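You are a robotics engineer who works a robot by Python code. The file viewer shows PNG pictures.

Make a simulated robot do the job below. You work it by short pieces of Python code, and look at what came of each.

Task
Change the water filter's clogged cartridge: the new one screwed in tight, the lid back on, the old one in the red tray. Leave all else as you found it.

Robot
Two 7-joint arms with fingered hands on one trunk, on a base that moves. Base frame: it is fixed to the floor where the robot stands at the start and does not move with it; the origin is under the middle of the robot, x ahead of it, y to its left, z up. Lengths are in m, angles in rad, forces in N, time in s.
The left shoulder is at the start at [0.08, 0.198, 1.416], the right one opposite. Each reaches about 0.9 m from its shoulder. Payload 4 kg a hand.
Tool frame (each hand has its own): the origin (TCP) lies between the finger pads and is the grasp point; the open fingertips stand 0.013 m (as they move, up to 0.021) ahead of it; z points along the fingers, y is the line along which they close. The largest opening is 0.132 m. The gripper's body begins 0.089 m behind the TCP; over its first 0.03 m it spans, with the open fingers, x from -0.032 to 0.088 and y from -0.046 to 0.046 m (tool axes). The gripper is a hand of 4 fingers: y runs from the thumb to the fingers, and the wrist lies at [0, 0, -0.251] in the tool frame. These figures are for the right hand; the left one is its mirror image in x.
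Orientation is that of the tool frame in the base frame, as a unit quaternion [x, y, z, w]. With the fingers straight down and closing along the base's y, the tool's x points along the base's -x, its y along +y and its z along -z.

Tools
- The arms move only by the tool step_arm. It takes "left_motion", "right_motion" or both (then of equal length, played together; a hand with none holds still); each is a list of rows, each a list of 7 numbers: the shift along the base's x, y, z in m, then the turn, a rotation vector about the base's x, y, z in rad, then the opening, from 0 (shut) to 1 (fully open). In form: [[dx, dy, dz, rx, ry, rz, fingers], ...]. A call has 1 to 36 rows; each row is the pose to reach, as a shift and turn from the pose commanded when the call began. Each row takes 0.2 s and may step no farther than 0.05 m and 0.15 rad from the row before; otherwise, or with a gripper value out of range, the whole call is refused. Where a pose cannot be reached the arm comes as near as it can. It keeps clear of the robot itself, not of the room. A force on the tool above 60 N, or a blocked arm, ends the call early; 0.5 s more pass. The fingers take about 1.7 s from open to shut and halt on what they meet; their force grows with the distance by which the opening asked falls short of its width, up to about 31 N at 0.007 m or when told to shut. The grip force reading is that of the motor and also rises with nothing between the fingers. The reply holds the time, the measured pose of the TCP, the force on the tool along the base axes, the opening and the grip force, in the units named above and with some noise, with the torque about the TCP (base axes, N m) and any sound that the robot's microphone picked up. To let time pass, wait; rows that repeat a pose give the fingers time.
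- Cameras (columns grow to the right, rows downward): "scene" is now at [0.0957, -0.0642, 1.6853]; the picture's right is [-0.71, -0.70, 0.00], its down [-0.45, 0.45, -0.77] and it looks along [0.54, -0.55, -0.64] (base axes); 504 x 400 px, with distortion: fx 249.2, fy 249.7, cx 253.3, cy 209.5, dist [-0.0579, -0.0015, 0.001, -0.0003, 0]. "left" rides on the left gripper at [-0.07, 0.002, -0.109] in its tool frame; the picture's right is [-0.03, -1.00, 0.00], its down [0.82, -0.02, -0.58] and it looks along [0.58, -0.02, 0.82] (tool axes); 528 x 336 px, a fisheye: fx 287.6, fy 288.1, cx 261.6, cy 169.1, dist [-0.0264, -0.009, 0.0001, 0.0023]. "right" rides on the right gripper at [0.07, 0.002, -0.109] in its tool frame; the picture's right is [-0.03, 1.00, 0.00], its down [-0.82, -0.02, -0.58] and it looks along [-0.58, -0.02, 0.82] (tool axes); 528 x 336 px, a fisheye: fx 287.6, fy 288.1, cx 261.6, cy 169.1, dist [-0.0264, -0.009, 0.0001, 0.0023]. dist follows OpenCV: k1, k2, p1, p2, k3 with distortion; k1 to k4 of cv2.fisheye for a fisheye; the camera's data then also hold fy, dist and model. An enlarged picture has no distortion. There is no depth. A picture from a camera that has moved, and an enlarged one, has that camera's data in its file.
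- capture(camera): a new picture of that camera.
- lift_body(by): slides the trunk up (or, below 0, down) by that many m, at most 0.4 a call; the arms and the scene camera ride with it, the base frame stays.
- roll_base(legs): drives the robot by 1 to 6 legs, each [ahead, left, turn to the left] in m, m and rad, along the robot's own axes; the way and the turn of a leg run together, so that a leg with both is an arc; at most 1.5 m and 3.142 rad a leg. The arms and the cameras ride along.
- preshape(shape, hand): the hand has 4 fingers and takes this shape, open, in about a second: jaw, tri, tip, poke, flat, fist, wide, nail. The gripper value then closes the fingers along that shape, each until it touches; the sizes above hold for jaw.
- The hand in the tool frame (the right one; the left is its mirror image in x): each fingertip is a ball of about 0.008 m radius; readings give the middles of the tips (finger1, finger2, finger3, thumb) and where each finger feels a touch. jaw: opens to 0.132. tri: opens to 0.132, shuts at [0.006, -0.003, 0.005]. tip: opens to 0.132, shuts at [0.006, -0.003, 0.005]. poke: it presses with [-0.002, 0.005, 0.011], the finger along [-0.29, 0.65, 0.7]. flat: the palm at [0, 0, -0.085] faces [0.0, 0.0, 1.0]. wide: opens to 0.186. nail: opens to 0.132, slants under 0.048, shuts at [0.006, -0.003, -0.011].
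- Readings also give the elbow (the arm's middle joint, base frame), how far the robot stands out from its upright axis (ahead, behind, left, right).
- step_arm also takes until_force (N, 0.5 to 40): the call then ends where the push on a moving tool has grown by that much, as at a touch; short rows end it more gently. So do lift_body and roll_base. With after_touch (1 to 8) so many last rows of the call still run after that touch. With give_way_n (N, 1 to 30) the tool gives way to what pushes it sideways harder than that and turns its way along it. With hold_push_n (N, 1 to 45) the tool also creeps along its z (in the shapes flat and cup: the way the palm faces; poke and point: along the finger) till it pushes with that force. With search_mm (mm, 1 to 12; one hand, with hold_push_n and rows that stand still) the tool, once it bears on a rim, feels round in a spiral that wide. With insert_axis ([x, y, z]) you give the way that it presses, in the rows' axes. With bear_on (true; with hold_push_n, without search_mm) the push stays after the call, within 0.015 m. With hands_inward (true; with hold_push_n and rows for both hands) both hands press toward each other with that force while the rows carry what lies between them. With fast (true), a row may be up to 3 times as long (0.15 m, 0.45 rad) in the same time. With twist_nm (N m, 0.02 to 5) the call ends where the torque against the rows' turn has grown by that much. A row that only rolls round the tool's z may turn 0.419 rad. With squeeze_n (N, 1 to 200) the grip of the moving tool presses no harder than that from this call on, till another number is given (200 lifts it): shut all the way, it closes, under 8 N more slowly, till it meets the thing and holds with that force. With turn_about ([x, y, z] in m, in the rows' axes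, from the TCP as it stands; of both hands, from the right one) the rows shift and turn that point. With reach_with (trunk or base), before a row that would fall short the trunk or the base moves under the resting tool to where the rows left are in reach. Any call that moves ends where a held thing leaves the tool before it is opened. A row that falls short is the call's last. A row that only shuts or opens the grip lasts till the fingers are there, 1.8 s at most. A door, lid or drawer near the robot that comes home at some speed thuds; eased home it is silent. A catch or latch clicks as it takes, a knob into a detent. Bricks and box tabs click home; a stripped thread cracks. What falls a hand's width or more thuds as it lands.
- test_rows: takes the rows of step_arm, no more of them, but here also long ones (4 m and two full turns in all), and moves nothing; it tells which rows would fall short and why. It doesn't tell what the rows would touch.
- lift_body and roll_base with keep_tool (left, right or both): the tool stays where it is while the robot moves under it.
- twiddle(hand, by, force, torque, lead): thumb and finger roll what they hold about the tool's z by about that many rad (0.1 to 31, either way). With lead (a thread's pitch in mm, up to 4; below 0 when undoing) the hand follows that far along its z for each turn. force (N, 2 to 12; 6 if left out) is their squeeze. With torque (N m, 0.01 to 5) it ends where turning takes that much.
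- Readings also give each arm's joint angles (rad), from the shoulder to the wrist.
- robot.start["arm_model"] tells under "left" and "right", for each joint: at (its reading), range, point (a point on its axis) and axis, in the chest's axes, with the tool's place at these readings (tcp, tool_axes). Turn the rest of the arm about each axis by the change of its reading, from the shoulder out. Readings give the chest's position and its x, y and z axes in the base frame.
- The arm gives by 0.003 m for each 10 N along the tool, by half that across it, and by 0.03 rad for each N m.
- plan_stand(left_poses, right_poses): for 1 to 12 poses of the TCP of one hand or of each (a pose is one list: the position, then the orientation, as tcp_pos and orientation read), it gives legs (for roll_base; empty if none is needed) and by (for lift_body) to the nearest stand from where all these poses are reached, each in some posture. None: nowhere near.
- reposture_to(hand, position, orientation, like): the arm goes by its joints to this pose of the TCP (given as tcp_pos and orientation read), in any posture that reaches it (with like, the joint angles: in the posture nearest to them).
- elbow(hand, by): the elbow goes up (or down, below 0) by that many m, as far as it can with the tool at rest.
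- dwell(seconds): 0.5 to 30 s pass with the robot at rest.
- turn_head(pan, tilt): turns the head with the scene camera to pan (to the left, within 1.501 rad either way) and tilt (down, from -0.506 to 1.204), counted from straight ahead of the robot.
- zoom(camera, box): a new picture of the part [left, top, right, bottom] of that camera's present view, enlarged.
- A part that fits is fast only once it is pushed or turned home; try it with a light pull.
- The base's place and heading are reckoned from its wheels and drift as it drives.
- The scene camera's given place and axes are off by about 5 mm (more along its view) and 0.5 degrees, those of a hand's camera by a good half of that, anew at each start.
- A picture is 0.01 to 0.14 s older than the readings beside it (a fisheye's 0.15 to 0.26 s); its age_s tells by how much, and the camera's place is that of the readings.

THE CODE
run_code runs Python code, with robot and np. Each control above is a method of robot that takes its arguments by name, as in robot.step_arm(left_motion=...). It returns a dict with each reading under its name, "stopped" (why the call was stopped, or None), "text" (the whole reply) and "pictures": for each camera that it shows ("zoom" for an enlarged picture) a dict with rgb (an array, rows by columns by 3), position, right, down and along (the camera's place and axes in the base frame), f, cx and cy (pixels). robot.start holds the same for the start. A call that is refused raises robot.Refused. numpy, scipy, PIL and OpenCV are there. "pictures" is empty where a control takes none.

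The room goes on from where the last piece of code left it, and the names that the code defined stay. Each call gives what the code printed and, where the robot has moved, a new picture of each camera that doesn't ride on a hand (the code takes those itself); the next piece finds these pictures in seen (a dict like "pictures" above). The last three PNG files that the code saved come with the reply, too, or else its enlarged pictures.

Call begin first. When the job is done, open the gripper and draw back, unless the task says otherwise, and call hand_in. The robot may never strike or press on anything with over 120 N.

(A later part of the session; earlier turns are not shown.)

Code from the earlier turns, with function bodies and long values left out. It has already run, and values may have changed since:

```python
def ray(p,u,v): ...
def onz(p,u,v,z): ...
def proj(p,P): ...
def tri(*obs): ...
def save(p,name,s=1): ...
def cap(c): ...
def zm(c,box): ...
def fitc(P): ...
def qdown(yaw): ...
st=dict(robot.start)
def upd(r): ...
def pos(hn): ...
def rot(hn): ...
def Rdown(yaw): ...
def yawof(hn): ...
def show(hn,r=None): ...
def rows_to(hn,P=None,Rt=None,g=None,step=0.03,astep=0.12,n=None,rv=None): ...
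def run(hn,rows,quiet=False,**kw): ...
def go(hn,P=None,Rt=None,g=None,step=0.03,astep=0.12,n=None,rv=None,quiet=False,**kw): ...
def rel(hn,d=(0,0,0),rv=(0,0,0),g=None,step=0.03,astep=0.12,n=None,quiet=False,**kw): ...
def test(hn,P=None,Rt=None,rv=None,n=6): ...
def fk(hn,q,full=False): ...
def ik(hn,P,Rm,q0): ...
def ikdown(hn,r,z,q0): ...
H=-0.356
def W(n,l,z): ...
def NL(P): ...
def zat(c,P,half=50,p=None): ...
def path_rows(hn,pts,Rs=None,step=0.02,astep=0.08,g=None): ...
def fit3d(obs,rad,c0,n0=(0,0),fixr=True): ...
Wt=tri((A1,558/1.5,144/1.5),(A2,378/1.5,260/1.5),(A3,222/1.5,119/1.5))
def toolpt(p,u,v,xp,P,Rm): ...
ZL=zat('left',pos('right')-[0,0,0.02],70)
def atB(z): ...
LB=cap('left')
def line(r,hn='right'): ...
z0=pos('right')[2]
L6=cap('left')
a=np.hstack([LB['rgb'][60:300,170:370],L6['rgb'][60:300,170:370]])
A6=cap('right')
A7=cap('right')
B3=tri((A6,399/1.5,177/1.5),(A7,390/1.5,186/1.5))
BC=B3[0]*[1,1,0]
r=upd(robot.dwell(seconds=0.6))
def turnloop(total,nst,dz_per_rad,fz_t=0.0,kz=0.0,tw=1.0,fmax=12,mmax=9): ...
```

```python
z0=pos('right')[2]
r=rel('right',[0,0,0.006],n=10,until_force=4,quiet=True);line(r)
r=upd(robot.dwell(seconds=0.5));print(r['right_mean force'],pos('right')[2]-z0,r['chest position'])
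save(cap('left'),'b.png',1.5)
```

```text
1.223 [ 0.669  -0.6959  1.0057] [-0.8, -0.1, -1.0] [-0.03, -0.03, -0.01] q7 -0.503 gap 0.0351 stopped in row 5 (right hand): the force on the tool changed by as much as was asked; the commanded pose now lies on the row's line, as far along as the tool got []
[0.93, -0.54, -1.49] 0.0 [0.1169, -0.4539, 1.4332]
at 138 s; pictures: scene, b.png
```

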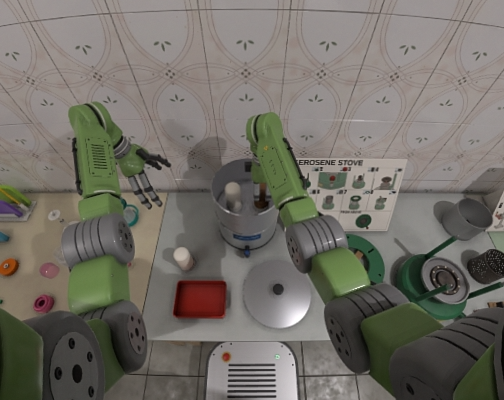

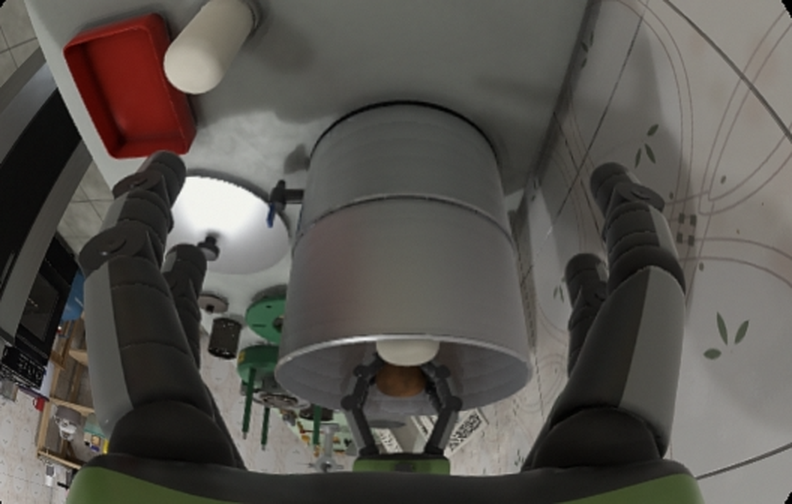

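```python
def regrip(yaw_to,zg,zup=0.045):
    global BC
    p=pos('right').copy()
    rel('right',g=0.44,n=1,quiet=True)
    rel('right',[0,0,zup],step=0.015,quiet=True)
    P1=cap('right')
    y0=yawof('right')
    go('right',atB(p[2]+zup),rv=[0,0,yaw_to-y0],astep=0.15,quiet=True)
    go('right',atB(p[2]+zup-0.003),Rdown(yaw_to),n=1,quiet=True)
    P2=cap('right')
    save(np.hstack([P1['rgb'][:260,130:400],P2['rgb'][:260,130:400]]),'c.png',2)
    go('right',atB(zg),Rdown(yaw_to),step=0.005,until_force=4,quiet=True)
    assert not st['stopped'],st['stopped']
    r=rel('right',g=0.0,n=1,quiet=True)
    r=upd(robot.dwell(seconds=0.6));show('right',r);print(r['right_fingertips'],r['right_mean force'])
BC=np.array([0.6695,-0.696,0])
regrip(H-np.pi/2,1.008)
turnloop(np.pi,9,0.00055,fz_t=-3.0,kz=0.00015)
z0=pos('right')[2]
r=rel('right',[0,0,0.006],n=10,until_force=4,quiet=True);line(r)
r=upd(robot.dwell(seconds=0.5));print(r['right_mean force'],pos('right')[2]-z0,r['chest position'])
save(cap('right'),'a.png',1.5)
save(cap('left'),'b.png',1.5)
```

```text
right t 151.5 pos [ 0.6694 -0.6955  1.0061] yaw -1.923 z [ 0.0072  0.0002 -1.    ] F [1.0, -0.5, 0.4] M [-0.06, -0.03, 0.01] gap 0.0342 gf 22.1 q [-0.302, 0.668, 0.082, 1.124, 2.25, 2.375, 2.546] STOP: None
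    right_touch [[0.015, 0.0192, 0.0039], [-0.0167, 0.0191, 0.0053], [-0.0165, -0.0208, 0.0048], [0.0159, -0.0179, 0.0042]]
[[0.0183, 0.0235, 0.0033], [-0.0182, 0.0254, 0.0047], [-0.0183, -0.024, 0.0058], [0.0197, -0.0235, 0.004]] [0.94, 0.11, 0.17]
-1.576 [ 0.6691 -0.6954  1.0061] [1.1, -1.8, -2.5] [-0.06, -0.02, -0.03] q7 2.201 gap 0.034 None []
-1.23 [ 0.6691 -0.6955  1.0062] [-1.3, 0.4, -3.1] [-0.03, -0.07, -0.05] q7 1.859 gap 0.0339 None []
-0.88 [ 0.6685 -0.697   1.0061] [-3.1, 2.1, -2.9] [0.04, -0.07, -0.05] q7 1.515 gap 0.034 None []
-0.528 [ 0.6682 -0.6972  1.0062] [-2.8, 1.1, -3.6] [0.05, -0.06, -0.01] q7 1.166 gap 0.0338 None []
-0.178 [ 0.6697 -0.6974  1.0064] [-1.2, -1.0, -5.0] [-0.02, -0.06, 0.0] q7 0.82 gap 0.0338 None []
0.17 [ 0.6695 -0.6979  1.006 ] [-0.6, -2.6, -3.0] [-0.01, -0.06, -0.04] q7 0.48 gap 0.0339 None []
0.52 [ 0.6676 -0.6967  1.0064] [-1.2, -2.9, -3.2] [-0.01, -0.02, -0.06] q7 0.138 gap 0.0339 None []
0.869 [ 0.6677 -0.6972  1.0065] [-0.5, -2.6, -3.9] [0.04, -0.04, -0.04] q7 -0.204 gap 0.0339 None []
1.215 [ 0.6678 -0.6984  1.0065] [0.0, -2.3, -3.0] [0.0, -0.02, -0.04] q7 -0.536 gap 0.0339 None []
1.215 [ 0.6675 -0.6982  1.0067] [0.2, -0.7, -3.6] [0.03, -0.07, 0.0] q7 -0.539 gap 0.0339 stopped in row 5 (right hand): the force on the tool changed by as much as was asked; the commanded pose now lies on the row's line, as far along as the tool got []
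[-0.05, -1.66, -4.89] 0.0016000000000000458 [0.1182, -0.4541, 1.4334]
at 165 s; pictures: scene, c.png, a.png, b.png
```

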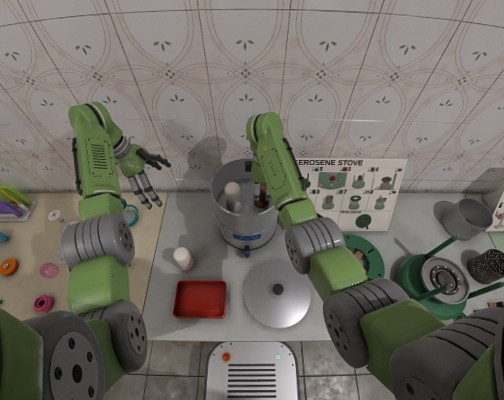

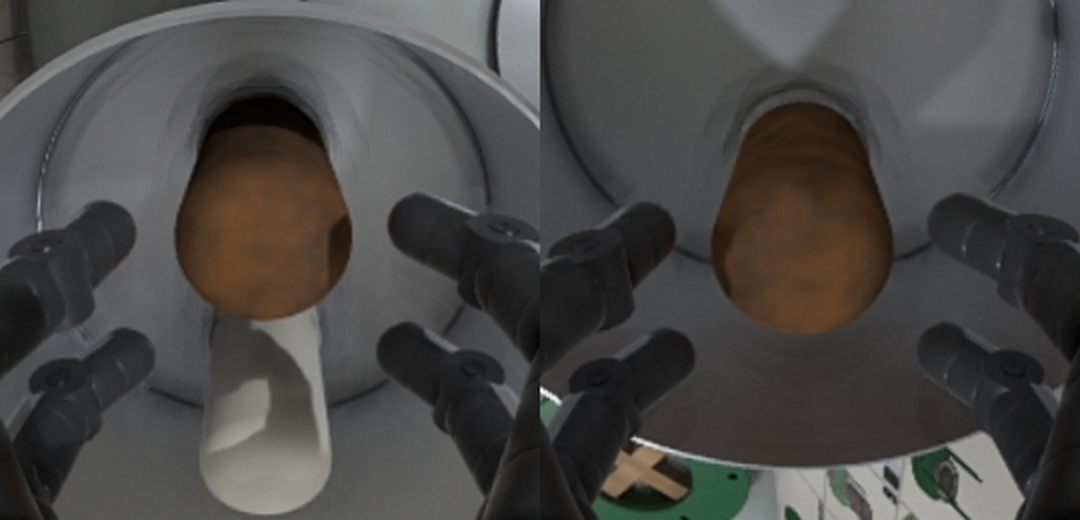

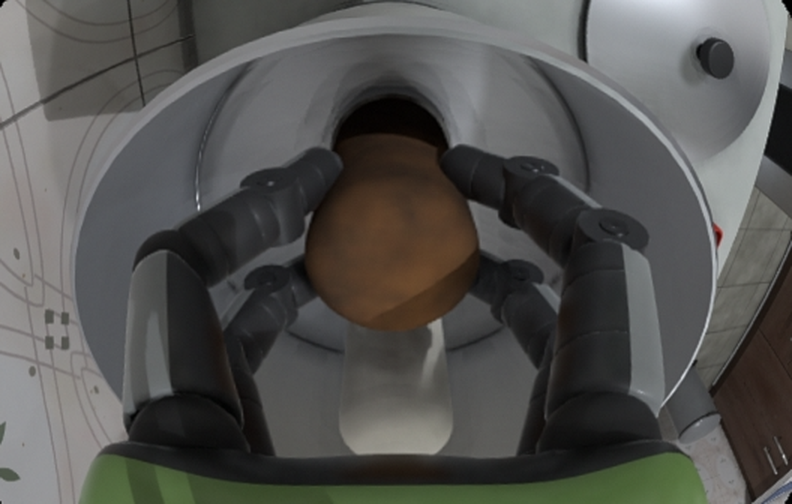

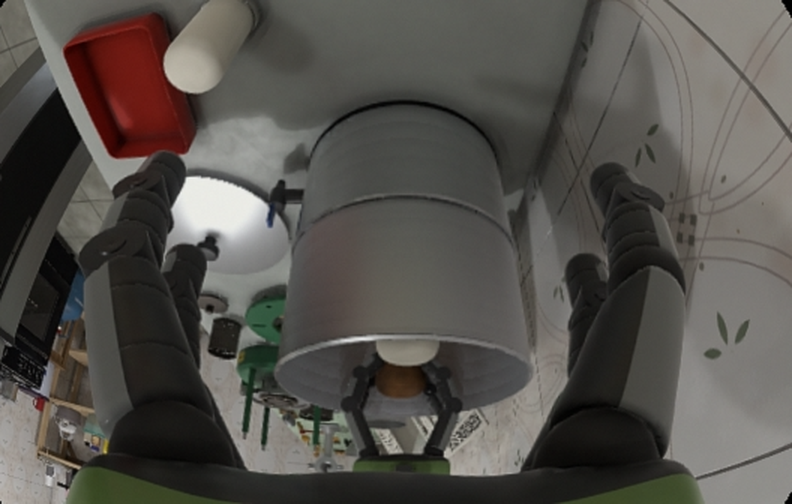

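```python
La=zm('left',[170,110,370,310])
for i in range(4):
    r=rel('right',[0,0,0.001],n=1,quiet=True)
    r=upd(robot.dwell(seconds=0.5));print(pos('right'),r['right_mean force'],r['right_moment'])
    if r['right_mean force'][2]<-8:break
Lb=zm('left',[170,110,370,310])
save(np.hstack([La['rgb'],Lb['rgb']]),'a.png',1.3)
```

```text
[ 0.6674 -0.6958  1.0086] [1.02, -0.23, -8.21] [-0.02, -0.06, -0.01]
at 166 s; pictures: scene, a.png
```

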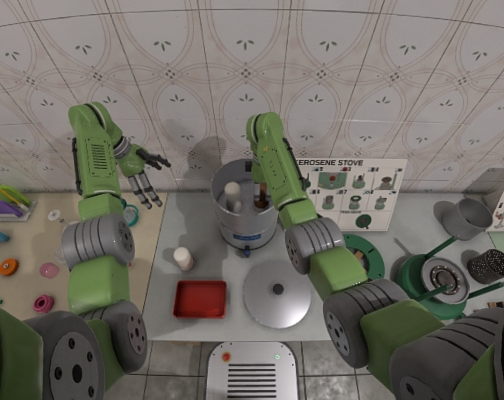

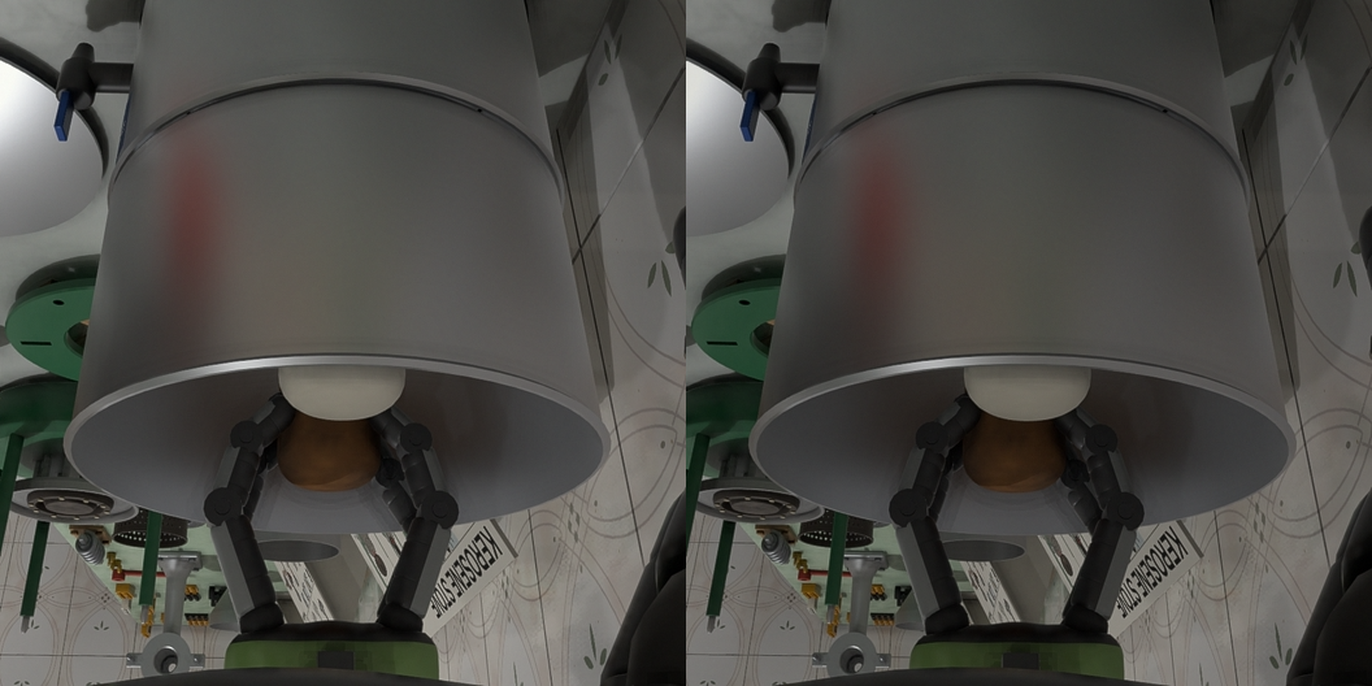

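```python
rel('right',[0,0,-0.002],n=1,quiet=True)
BC=np.array([0.6688,-0.696,0])
regrip(H-np.pi/2,1.009)
turnloop(np.pi,9,0.00055,fz_t=-4.0,kz=0.0002)
z0=pos('right')[2]
r=rel('right',[0,0,0.006],n=10,until_force=4,quiet=True);line(r)
r=upd(robot.dwell(seconds=0.5));print(r['right_mean force'],pos('right')[2]-z0,r['chest position'])
save(cap('right'),'a.png',1.5)
save(zm('left',[170,110,370,310]),'b.png',1.3)
```

```text
right t 181.5 pos [ 0.6677 -0.6978  1.0085] yaw -1.929 z [-0.0016 -0.0011 -1.    ] F [1.0, -0.6, 0.2] M [-0.04, -0.04, -0.01] gap 0.0325 gf 30.5 q [-0.3, 0.707, -0.003, 1.189, 2.218, 2.417, 2.522] STOP: None
    right_touch [[0.0151, 0.0218, 0.0054], [-0.0145, 0.0219, 0.005], [-0.0154, -0.0175, 0.0041], [0.0165, -0.0191, 0.0053]]
[[0.0179, 0.0259, 0.0047], [-0.0182, 0.0253, 0.0046], [-0.0183, -0.0221, 0.004], [0.0207, -0.0217, 0.0046]] [1.49, -1.19, -0.09]
-1.585 [ 0.6677 -0.6973  1.0075] [1.2, -1.0, -1.3] [0.0, -0.03, -0.06] q7 2.178 gap 0.0325 None []
-1.235 [ 0.6679 -0.6975  1.0076] [0.6, -2.7, -0.8] [-0.03, -0.1, -0.04] q7 1.833 gap 0.0326 None []
-0.884 [ 0.6682 -0.6976  1.0078] [-0.4, -2.1, -3.2] [-0.05, -0.05, 0.04] q7 1.482 gap 0.0326 None []
-0.53 [ 0.6675 -0.6973  1.0088] [0.2, -0.2, -3.9] [-0.05, -0.07, -0.05] q7 1.131 gap 0.0326 None []
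-0.184 [ 0.6679 -0.6972  1.0088] [1.5, -0.4, -3.9] [-0.06, -0.08, -0.03] q7 0.791 gap 0.0326 None []
0.162 [ 0.6688 -0.6966  1.009 ] [1.4, 0.2, -3.7] [0.0, -0.07, -0.05] q7 0.45 gap 0.0328 None []
0.516 [ 0.6692 -0.6963  1.0091] [2.1, 2.0, -5.0] [-0.02, -0.08, -0.02] q7 0.105 gap 0.0325 None []
0.865 [ 0.6701 -0.6969  1.01  ] [2.7, 2.7, -4.4] [0.0, -0.09, -0.04] q7 -0.234 gap 0.0323 None []
1.213 [ 0.6703 -0.6965  1.0101] [-0.3, 2.3, -4.2] [-0.02, -0.06, 0.02] q7 -0.567 gap 0.0323 None []
1.211 [ 0.6702 -0.6966  1.0098] [-0.2, 0.0, -2.4] [-0.01, -0.11, 0.04] q7 -0.564 gap 0.0322 stopped in row 4 (right hand): the force on the tool changed by as much as was asked; the commanded pose now lies on the row's line, as far along as the tool got []
[1.22, 0.2, -3.31] -0.00019999999999997797 [0.1168, -0.4531, 1.4325]
at 195 s; pictures: scene, c.png, a.png, b.png
```

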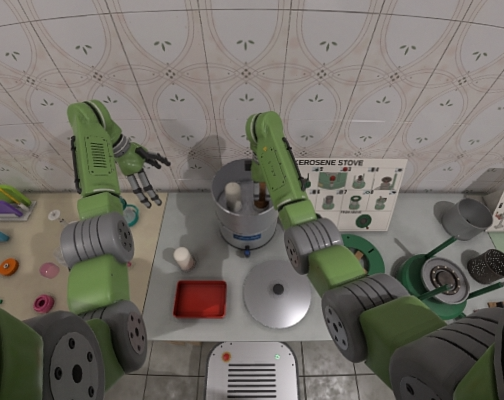

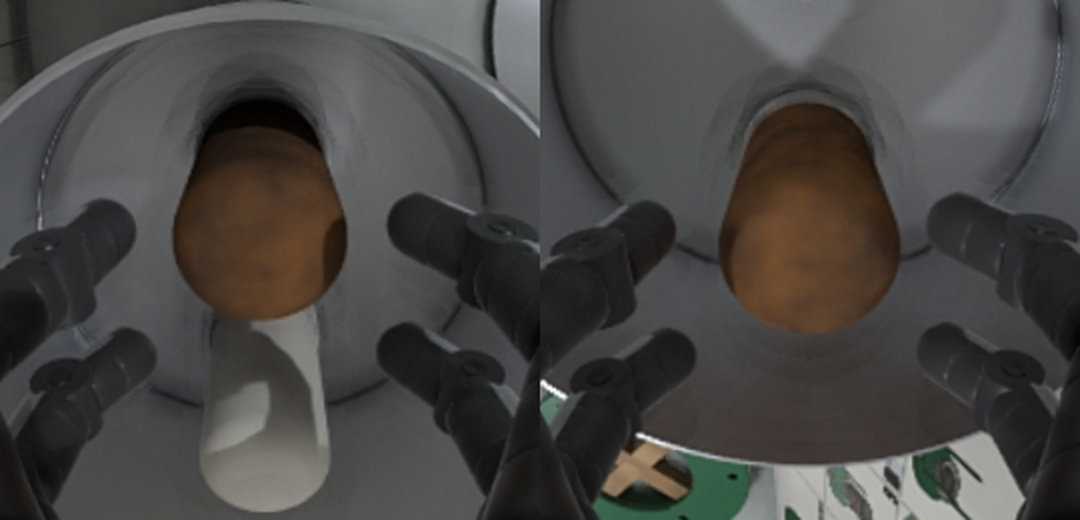

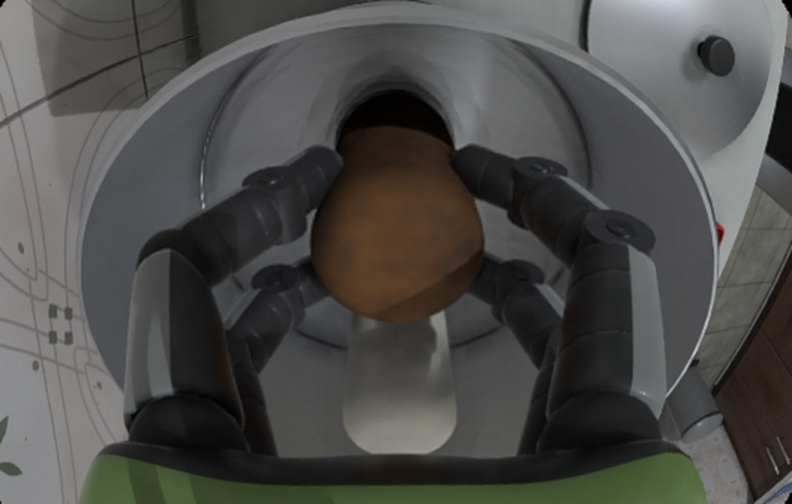

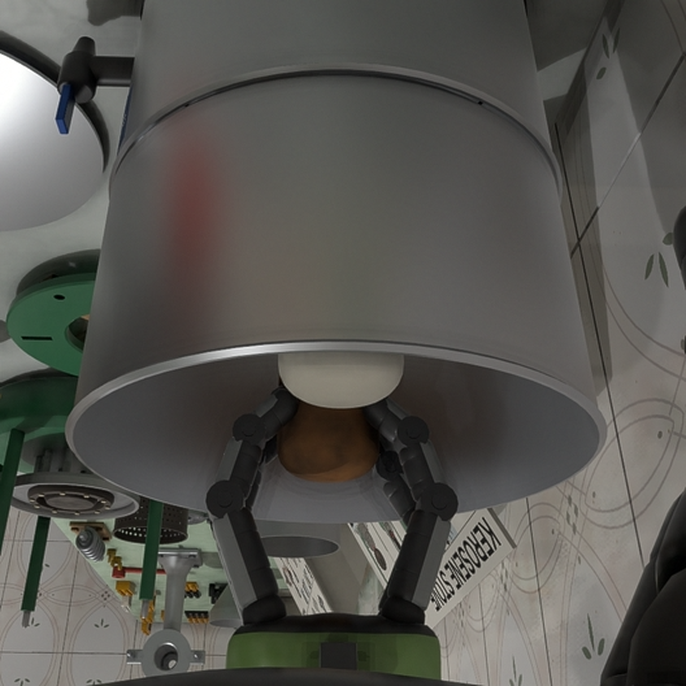

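```python
BC=np.array([0.6688,-0.6965,0])
regrip(H-np.pi/2,1.011)
turnloop(np.pi,9,0.00055,fz_t=-4.0,kz=0.0002)
z0=pos('right')[2]
r=rel('right',[0,0,0.006],n=10,until_force=4,quiet=True);line(r)
r=upd(robot.dwell(seconds=0.5));print(r['right_mean force'],pos('right')[2]-z0,r['chest position'],pos('left'))
save(cap('right'),'a.png',1.5)
save(zm('left',[170,110,370,310]),'b.png',1.3)
```

```text
right t 209.7 pos [ 0.6679 -0.6971  1.0111] yaw -1.923 z [ 0.0011 -0.0016 -1.    ] F [1.2, -0.5, -2.2] M [-0.07, -0.03, 0.0] gap 0.0338 gf 31.1 q [-0.302, 0.731, -0.052, 1.22, 2.21, 2.429, 2.506] STOP: None
    right_touch [[0.0158, 0.0211, 0.0044], [-0.0158, 0.0209, 0.0044], [-0.015, -0.0188, 0.0034], [0.0166, -0.0176, 0.0039]]
[[0.018, 0.0238, 0.0034], [-0.0177, 0.0244, 0.0041], [-0.0179, -0.0236, 0.0043], [0.0204, -0.0221, 0.0042]] [1.05, -0.32, -2.29]
-1.579 [ 0.6677 -0.6974  1.0112] [0.8, 1.7, -4.0] [-0.02, -0.04, 0.01] q7 2.161 gap 0.0338 None []
-1.225 [ 0.6679 -0.6976  1.0114] [-2.0, 0.8, -2.2] [0.0, 0.03, 0.04] q7 1.813 gap 0.0336 None []
-0.88 [ 0.6683 -0.6977  1.0111] [1.0, 0.2, -5.6] [-0.07, -0.03, -0.02] q7 1.464 gap 0.0336 None []
-0.526 [ 0.6686 -0.6976  1.0116] [0.2, -1.6, -5.1] [-0.09, 0.01, -0.04] q7 1.117 gap 0.0339 None []
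-0.178 [ 0.6687 -0.698   1.0112] [-0.1, -0.8, -4.0] [-0.02, -0.05, -0.06] q7 0.771 gap 0.0336 None []
0.172 [ 0.6688 -0.6977  1.0113] [0.9, -0.8, -3.1] [-0.03, -0.06, -0.03] q7 0.426 gap 0.0336 None []
0.52 [ 0.6689 -0.6979  1.0115] [1.6, -1.1, -5.1] [-0.02, -0.1, 0.0] q7 0.084 gap 0.0336 None []
0.865 [ 0.6693 -0.6978  1.0116] [0.6, -0.4, -6.9] [0.02, -0.08, 0.01] q7 -0.255 gap 0.0336 None []
1.22 [ 0.6696 -0.6981  1.011 ] [1.6, -0.7, -2.8] [0.01, -0.06, -0.05] q7 -0.616 gap 0.0336 None []
1.22 [ 0.6696 -0.6981  1.0108] [1.4, -1.5, 0.0] [0.04, -0.04, 0.05] q7 -0.611 gap 0.0338 stopped in row 4 (right hand): the force on the tool changed by as much as was asked; the commanded pose now lies on the row's line, as far along as the tool got []
[2.39, -1.42, -0.21] -0.00019999999999997797 [0.1164, -0.4522, 1.4279] [ 0.7614 -0.3898  1.0812]
at 223 s; pictures: scene, c.png, a.png, b.png
```

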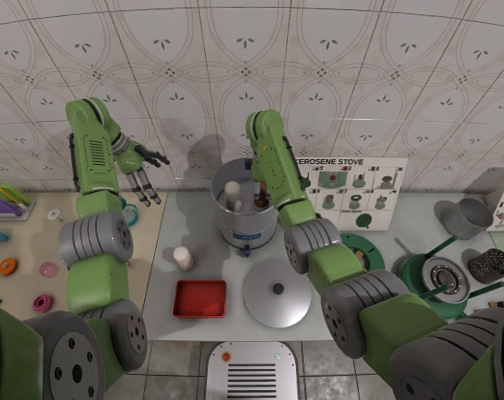

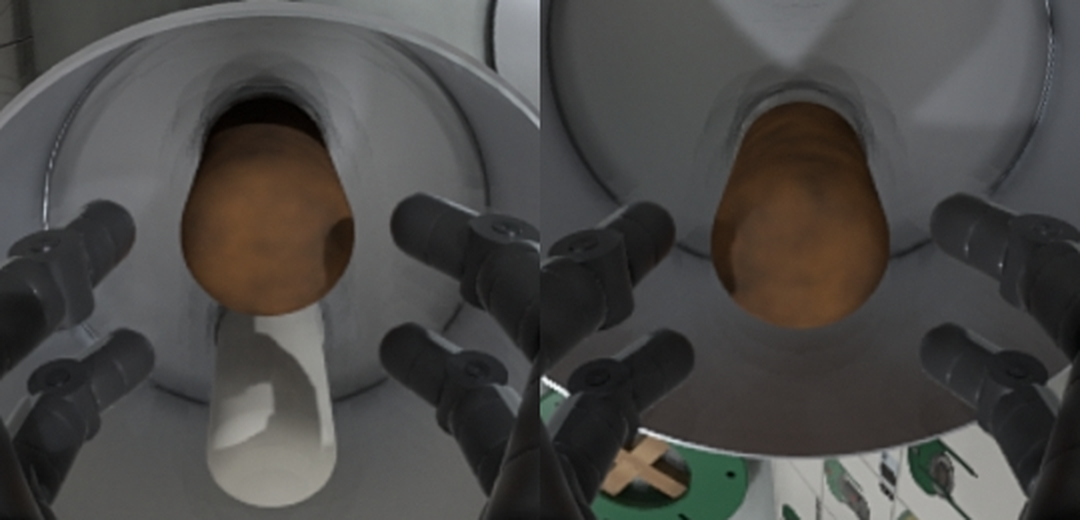

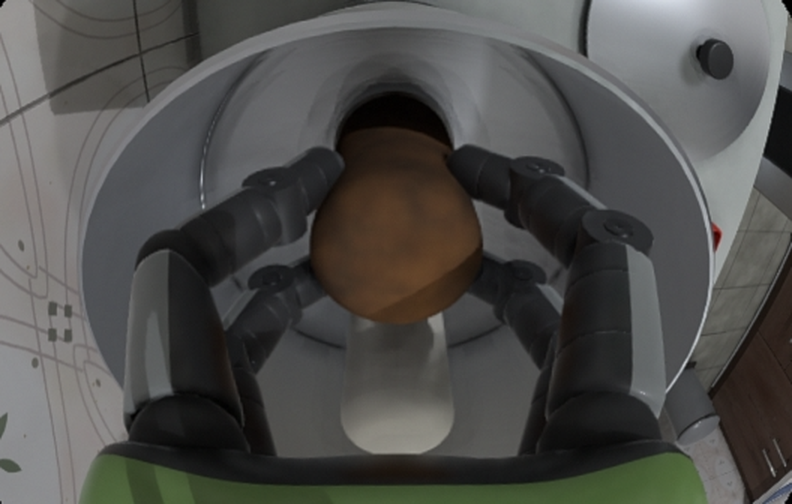

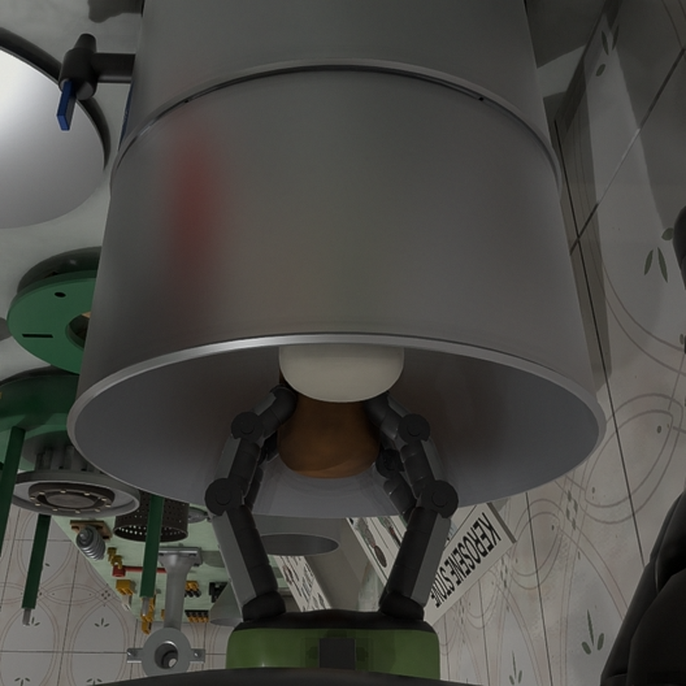

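```python
def zon(p,u,v,xy):
    o,d=ray(p,u,v);t=((xy[:2]-o[:2])@d[:2])/(d[:2]@d[:2]);return (o+t*d)[2]
WC=Wt[0]
print('start',zon(ZL,375/1.5,342/1.5,BC),zon(ZL,395/1.5,240/1.5,WC))
print('1.5 turns',zon(La,329/1.3,491/1.3,BC),zon(La,341/1.3,420/1.3,WC))
for i in range(5):
    r=rel('right',[0,0,0.001],n=1,quiet=True)
    r=upd(robot.dwell(seconds=0.5));print(pos('right'),r['right_mean force'],r['right_moment'])
    if r['right_mean force'][2]<-8:break
Lc=zm('left',[230,200,310,280]);save(Lc,'a.png',1.5)
```

```text
start 1.031013723638721 1.031495190373256
1.5 turns 1.0347881784524782 1.0326689933513276
[ 0.6694 -0.6981  1.0109] [4.54, -1.68, -1.59] [0.03, -0.08, 0.0]
[ 0.6695 -0.6981  1.0109] [3.26, -1.38, -3.58] [0.01, -0.05, 0.02]
[ 0.6694 -0.698   1.011 ] [3.14, -1.05, -4.75] [0.01, -0.08, 0.02]
[ 0.6694 -0.698   1.0111] [3.94, -1.04, -6.91] [-0.04, -0.12, -0.01]
[ 0.6693 -0.698   1.0112] [4.31, -0.8, -8.79] [0.0, -0.1, -0.02]
at 229 s; pictures: scene, a.png
```

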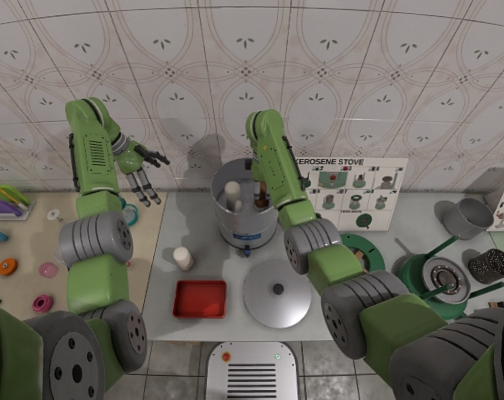

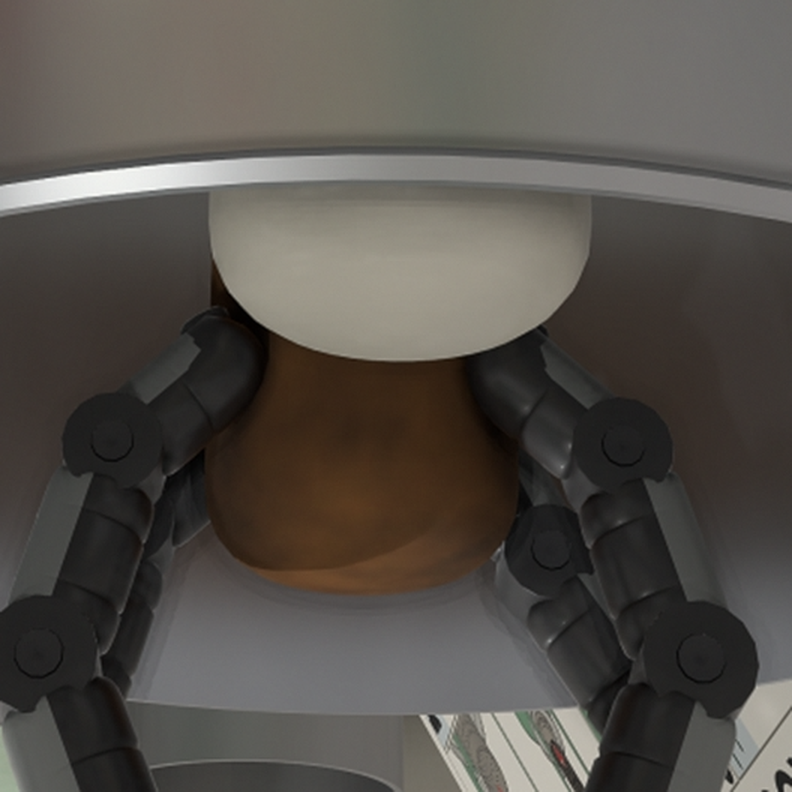

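```python
print('2.5 turns',zon(Lc,362/1.5,596/1.5,BC),zon(Lc,400/1.5,361/1.5,WC))
r=rel('right',[0.0005,0,-0.003],n=1,quiet=True)
r=upd(robot.dwell(seconds=0.5));print(pos('right'),r['right_mean force'],r['right_moment'])
Zs=zm('scene',[215,165,280,230]);save(Zs,'a.png',1.8)
Zr=zm('right',[200,20,330,130]);save(Zr,'b.png',1.5)
```

```text
2.5 turns 1.036527059150742 1.0325904881685963
[ 0.6693 -0.698   1.011 ] [3.3, -0.96, -4.31] [-0.04, -0.09, 0.0]
at 231 s; pictures: scene, a.png, b.png
```

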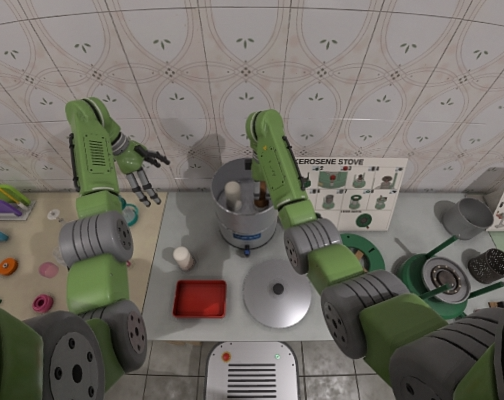

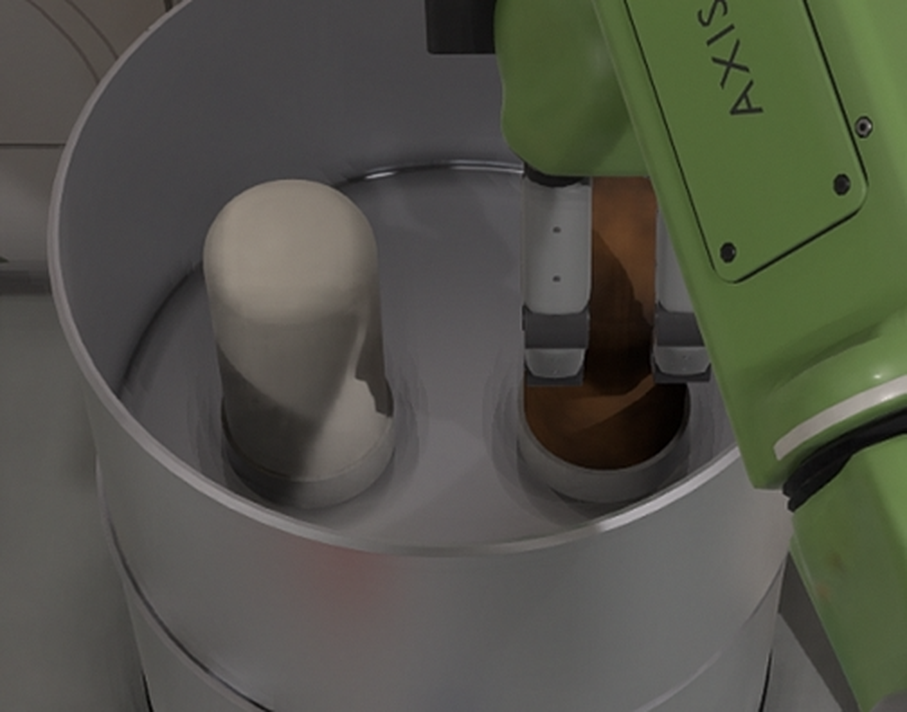

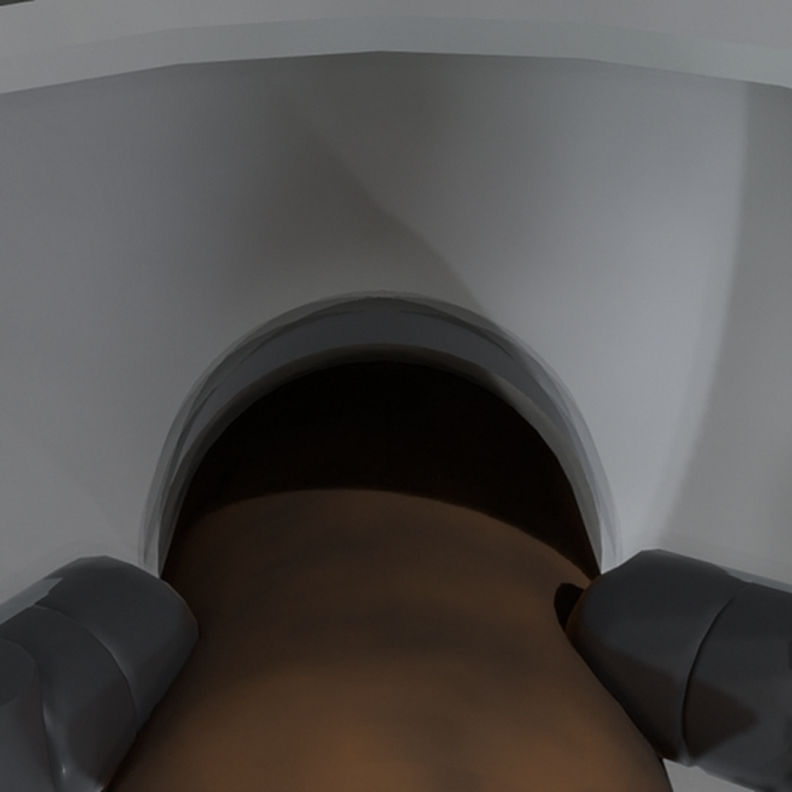

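```python
def halfturn_out(zg):
    regrip(H-np.pi/2,zg)
    z0=pos('right')[2]
    turnloop(np.pi,9,0.0004,fz_t=-4.5,kz=0.0002)
    z1=pos('right')[2]
    r=rel('right',[0,0,0.006],n=10,until_force=4,quiet=True);line(r)
    r=upd(robot.dwell(seconds=0.5));print('after pull',r['right_mean force'],z1-z0,pos('right')[2]-z0)
    return pos('right')[2]-z0>0.005
free=halfturn_out(1.011)
print(free)
Lc=zm('left',[230,200,310,280]);save(Lc,'a.png',1.2)
```

```text
right t 245.3 pos [ 0.6675 -0.6957  1.0105] yaw -1.923 z [ 0.  0. -1.] F [-1.8, 0.6, -2.7] M [-0.07, 0.0, 0.01] gap 0.0327 gf 31.1 q [-0.302, 0.763, -0.106, 1.255, 2.197, 2.449, 2.494] STOP: None
    right_touch [[0.0153, 0.0203, 0.0047], [-0.0159, 0.0219, 0.0049], [-0.0145, -0.0198, 0.0047], [0.0158, -0.0182, 0.0042]]
[[0.0187, 0.0232, 0.0055], [-0.0185, 0.0257, 0.0055], [-0.018, -0.0234, 0.005], [0.0198, -0.0211, 0.0039]] [-1.93, 0.72, -1.7]
-1.576 [ 0.6674 -0.696   1.0106] [0.4, -0.7, -2.9] [-0.06, -0.01, -0.02] q7 2.145 gap 0.0327 None []
-1.225 [ 0.6681 -0.6961  1.0106] [-1.5, 0.2, -4.4] [-0.02, -0.09, 0.0] q7 1.787 gap 0.0327 None []
-0.88 [ 0.6679 -0.6964  1.0108] [0.9, -0.8, -5.8] [0.02, -0.08, -0.05] q7 1.443 gap 0.0327 None []
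-0.532 [ 0.6683 -0.6965  1.0112] [-0.9, -3.7, -2.7] [0.0, -0.05, -0.05] q7 1.101 gap 0.0327 None []
-0.174 [ 0.6682 -0.6968  1.0115] [-0.1, -1.7, -5.1] [-0.01, -0.04, -0.02] q7 0.74 gap 0.0322 None []
0.174 [ 0.6683 -0.6974  1.0107] [-0.7, -1.1, -3.9] [-0.04, -0.07, -0.01] q7 0.396 gap 0.0322 None []
0.524 [ 0.6684 -0.6975  1.0109] [0.4, -3.6, -4.9] [-0.04, -0.07, -0.06] q7 0.051 gap 0.0321 None []
0.869 [ 0.6687 -0.6978  1.0111] [1.3, -0.1, -5.4] [0.02, -0.03, -0.02] q7 -0.293 gap 0.0321 None []
1.215 [ 0.6691 -0.6982  1.0127] [0.7, -0.3, -5.2] [0.0, -0.06, -0.04] q7 -0.628 gap 0.0321 None []
1.213 [ 0.669  -0.6982  1.0126] [-0.2, -0.2, -2.9] [-0.01, -0.05, -0.01] q7 -0.621 gap 0.0321 stopped in row 5 (right hand): the force on the tool changed by as much as was asked; the commanded pose now lies on the row's line, as far along as the tool got []
after pull [-0.16, -0.69, -0.8] 0.0021999999999999797 0.0020000000000000018
False
at 259 s; pictures: scene, c.png, a.png
```

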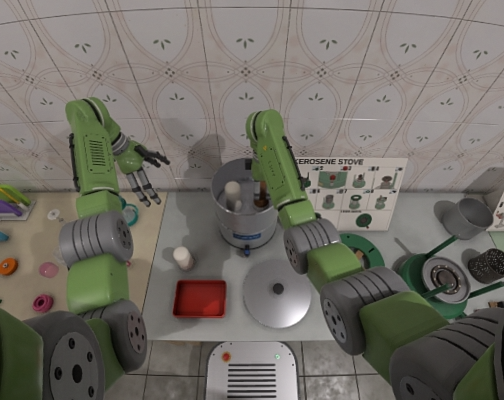

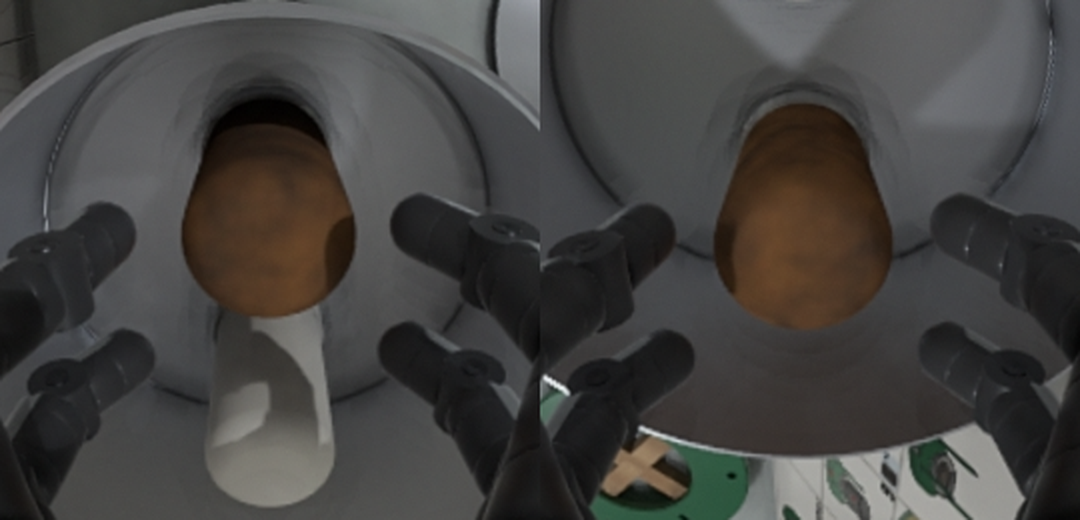

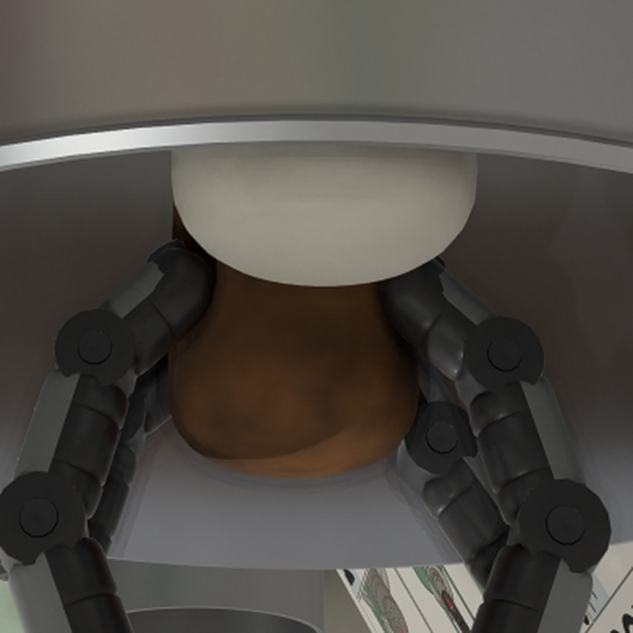

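```python
print('3 turns',zon(Lc,295/1.2,478/1.2,BC),zon(Lc,325/1.2,287/1.2,WC))
for k in range(2):
    free=halfturn_out(1.012)
    print('free',free)
    if free:break
Lc=zm('left',[230,200,310,280]);save(Lc,'a.png',1.2)
```

```text
3 turns 1.035967931572766 1.031695445238557
right t 272.5 pos [ 0.668  -0.6972  1.011 ] yaw -1.926 z [ 0.  0. -1.] F [1.6, -0.5, -2.5] M [0.0, -0.07, 0.01] gap 0.0337 gf 30.7 q [-0.3, 0.77, -0.122, 1.265, 2.187, 2.461, 2.487] STOP: None
    right_touch [[0.016, 0.0204, 0.0043], [-0.0158, 0.0198, 0.0049], [-0.0159, -0.0194, 0.0042], [0.0173, -0.0191, 0.0037]]
[[0.018, 0.0243, 0.0042], [-0.0174, 0.0244, 0.0051], [-0.0184, -0.0239, 0.0041], [0.0191, -0.0232, 0.0046]] [0.77, -0.39, -1.99]
-1.582 [ 0.6685 -0.6974  1.0141] [0.0, -0.6, -0.3] [0.0, -0.01, -0.01] q7 2.138 gap 0.0337 None []
-1.23 [ 0.6684 -0.6974  1.0141] [0.4, -0.3, -0.2] [0.01, -0.03, 0.0] q7 1.784 gap 0.0337 None []
-0.88 [ 0.6693 -0.6977  1.0137] [-0.1, -0.1, -2.6] [-0.01, -0.04, 0.03] q7 1.431 gap 0.0339 None []
-0.534 [ 0.6691 -0.6958  1.0153] [-0.7, -0.5, -2.6] [0.02, -0.04, 0.03] q7 1.089 gap 0.0339 None []
-0.18 [ 0.6686 -0.6958  1.0156] [0.1, -0.7, -2.2] [-0.02, -0.03, 0.02] q7 0.738 gap 0.0339 None []
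0.162 [ 0.6687 -0.6983  1.0164] [0.0, 0.2, -3.8] [0.0, -0.02, -0.01] q7 0.389 gap 0.0339 None []
0.512 [ 0.6694 -0.6969  1.0163] [0.0, -0.5, -3.4] [0.01, -0.04, -0.01] q7 0.049 gap 0.0339 None []
0.863 [ 0.6696 -0.6971  1.0168] [0.3, 0.0, -2.9] [-0.01, 0.03, 0.02] q7 -0.298 gap 0.0339 None []
1.215 [ 0.6696 -0.6962  1.0176] [-0.5, -0.3, -2.4] [-0.01, 0.03, 0.02] q7 -0.648 gap 0.0339 None []
1.215 [ 0.6681 -0.6983  1.0231] [-1.2, 1.0, -2.8] [-0.01, 0.01, 0.03] q7 -0.67 gap 0.034 None []
after pull [-0.77, 0.18, -2.9] 0.006600000000000161 0.0121
free True
at 288 s; pictures: scene, c.png, a.png
```

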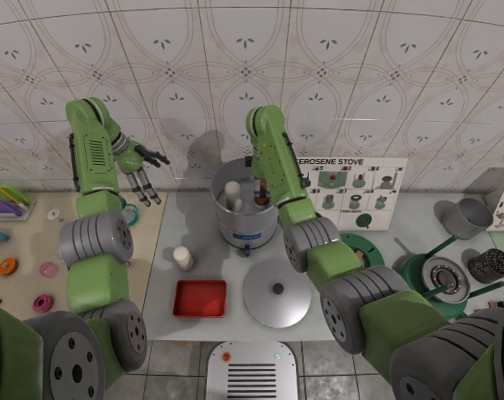

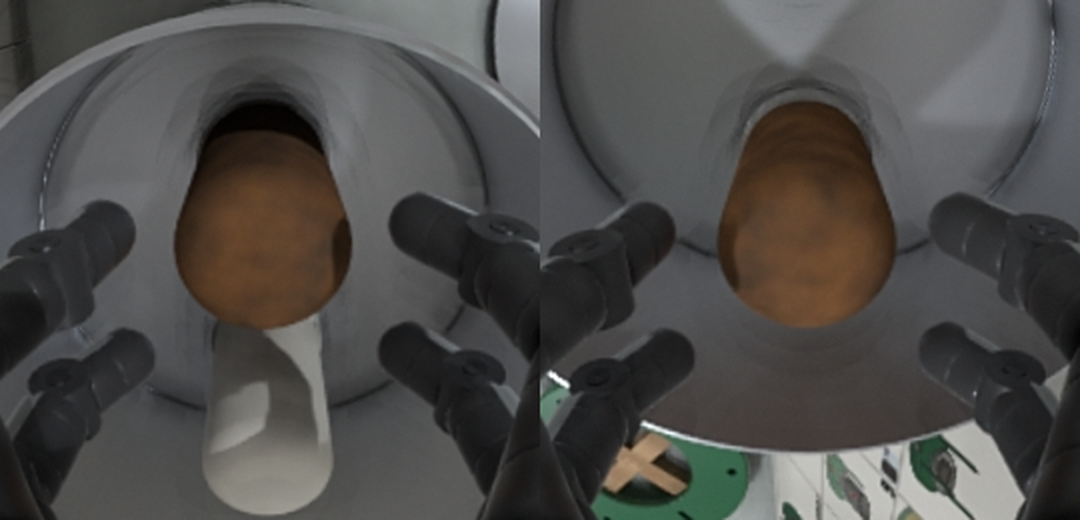

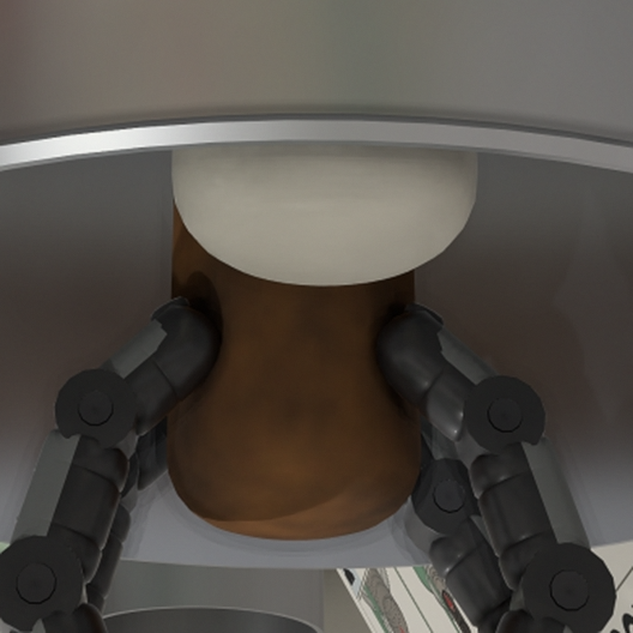

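```python
OLDREF=cap('right');OLDREFpose=(pos('right').copy(),rot('right'))
r=rel('right',[0,0,0.03],step=0.004,until_force=5)
if not r['stopped']:
    r=rel('right',[0,0,0.125],step=0.012,until_force=6)
Zs=zm('scene',[215,150,295,230]);save(Zs,'a.png',1.8)
L7=cap('left');save(L7,'b.png',1.5)
save(cap('right'),'c.png',1.5)
```

```text
right t 289.9 pos [ 0.6676 -0.6972  1.0525] yaw 1.215 z [-0.0049 -0.0034 -1.    ] F [-0.4, -0.2, -3.0] M [-0.03, -0.04, -0.04] gap 0.0342 gf 31.2 q [-0.3, 0.642, 0.251, 1.087, 2.056, 2.621, -0.784] STOP: None
    right_touch [[0.0159, 0.0208, 0.004], [-0.0161, 0.0201, 0.0056], [-0.0163, -0.0194, 0.0043], [0.0154, -0.019, 0.0042]]
right t 295.4 pos [ 0.6674 -0.6974  1.1778] yaw 1.213 z [-0.0049 -0.0034 -1.    ] F [0.2, 0.8, -2.0] M [0.03, 0.02, 0.03] gap 0.0342 gf 31.3 q [-0.302, 0.586, 0.944, 0.534, 1.819, 2.885, -1.019] STOP: None
    right_touch [[0.0157, 0.0198, 0.004], [-0.0155, 0.02, 0.0051], [-0.0163, -0.0186, 0.0042], [0.016, -0.0189, 0.0042]]
at 295 s; pictures: scene, a.png, b.png, c.png
```

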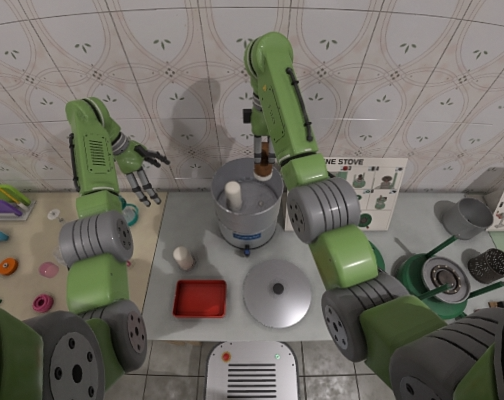

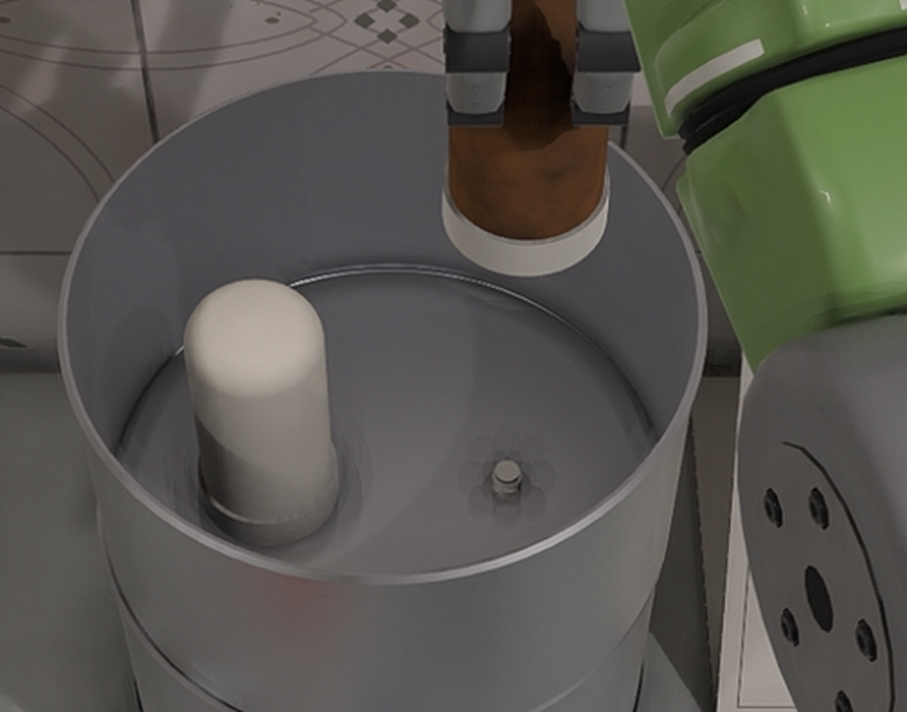

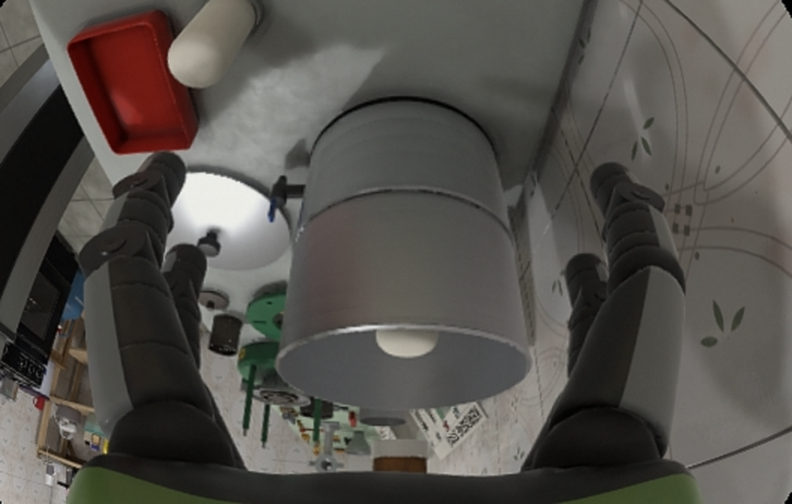

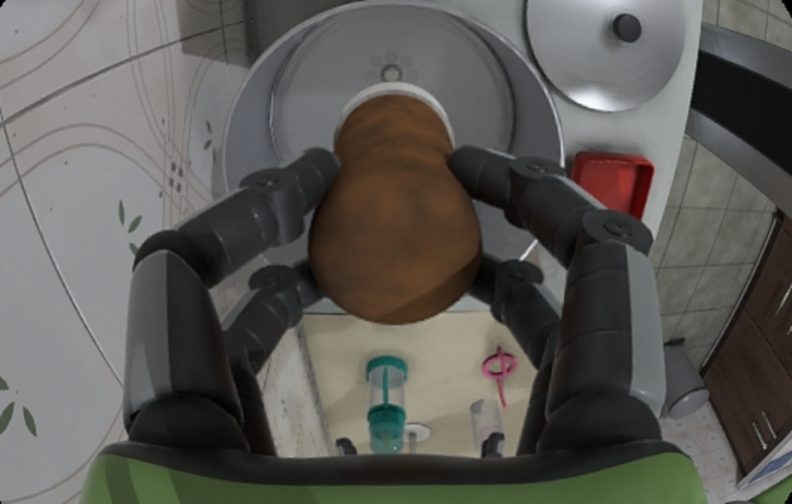

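```python
ZS1=zm('right',[216,15,306,105]);save(ZS1,'a.png',1.5)
ZS1pose=(pos('right').copy(),rot('right'))
ZL2=zm('left',[230,256,310,336]);save(ZL2,'b.png',1.2)
print(tri((Zs,507/1.8,470/1.8),(cap('right'),391/1.5,74/1.5)))
```

```text
(array([ 0.672 , -0.6943,  0.928 ]), [np.float64(0.003305023164952393), np.float64(0.003305023164952331)])
at 295 s; pictures: a.png, b.png
```

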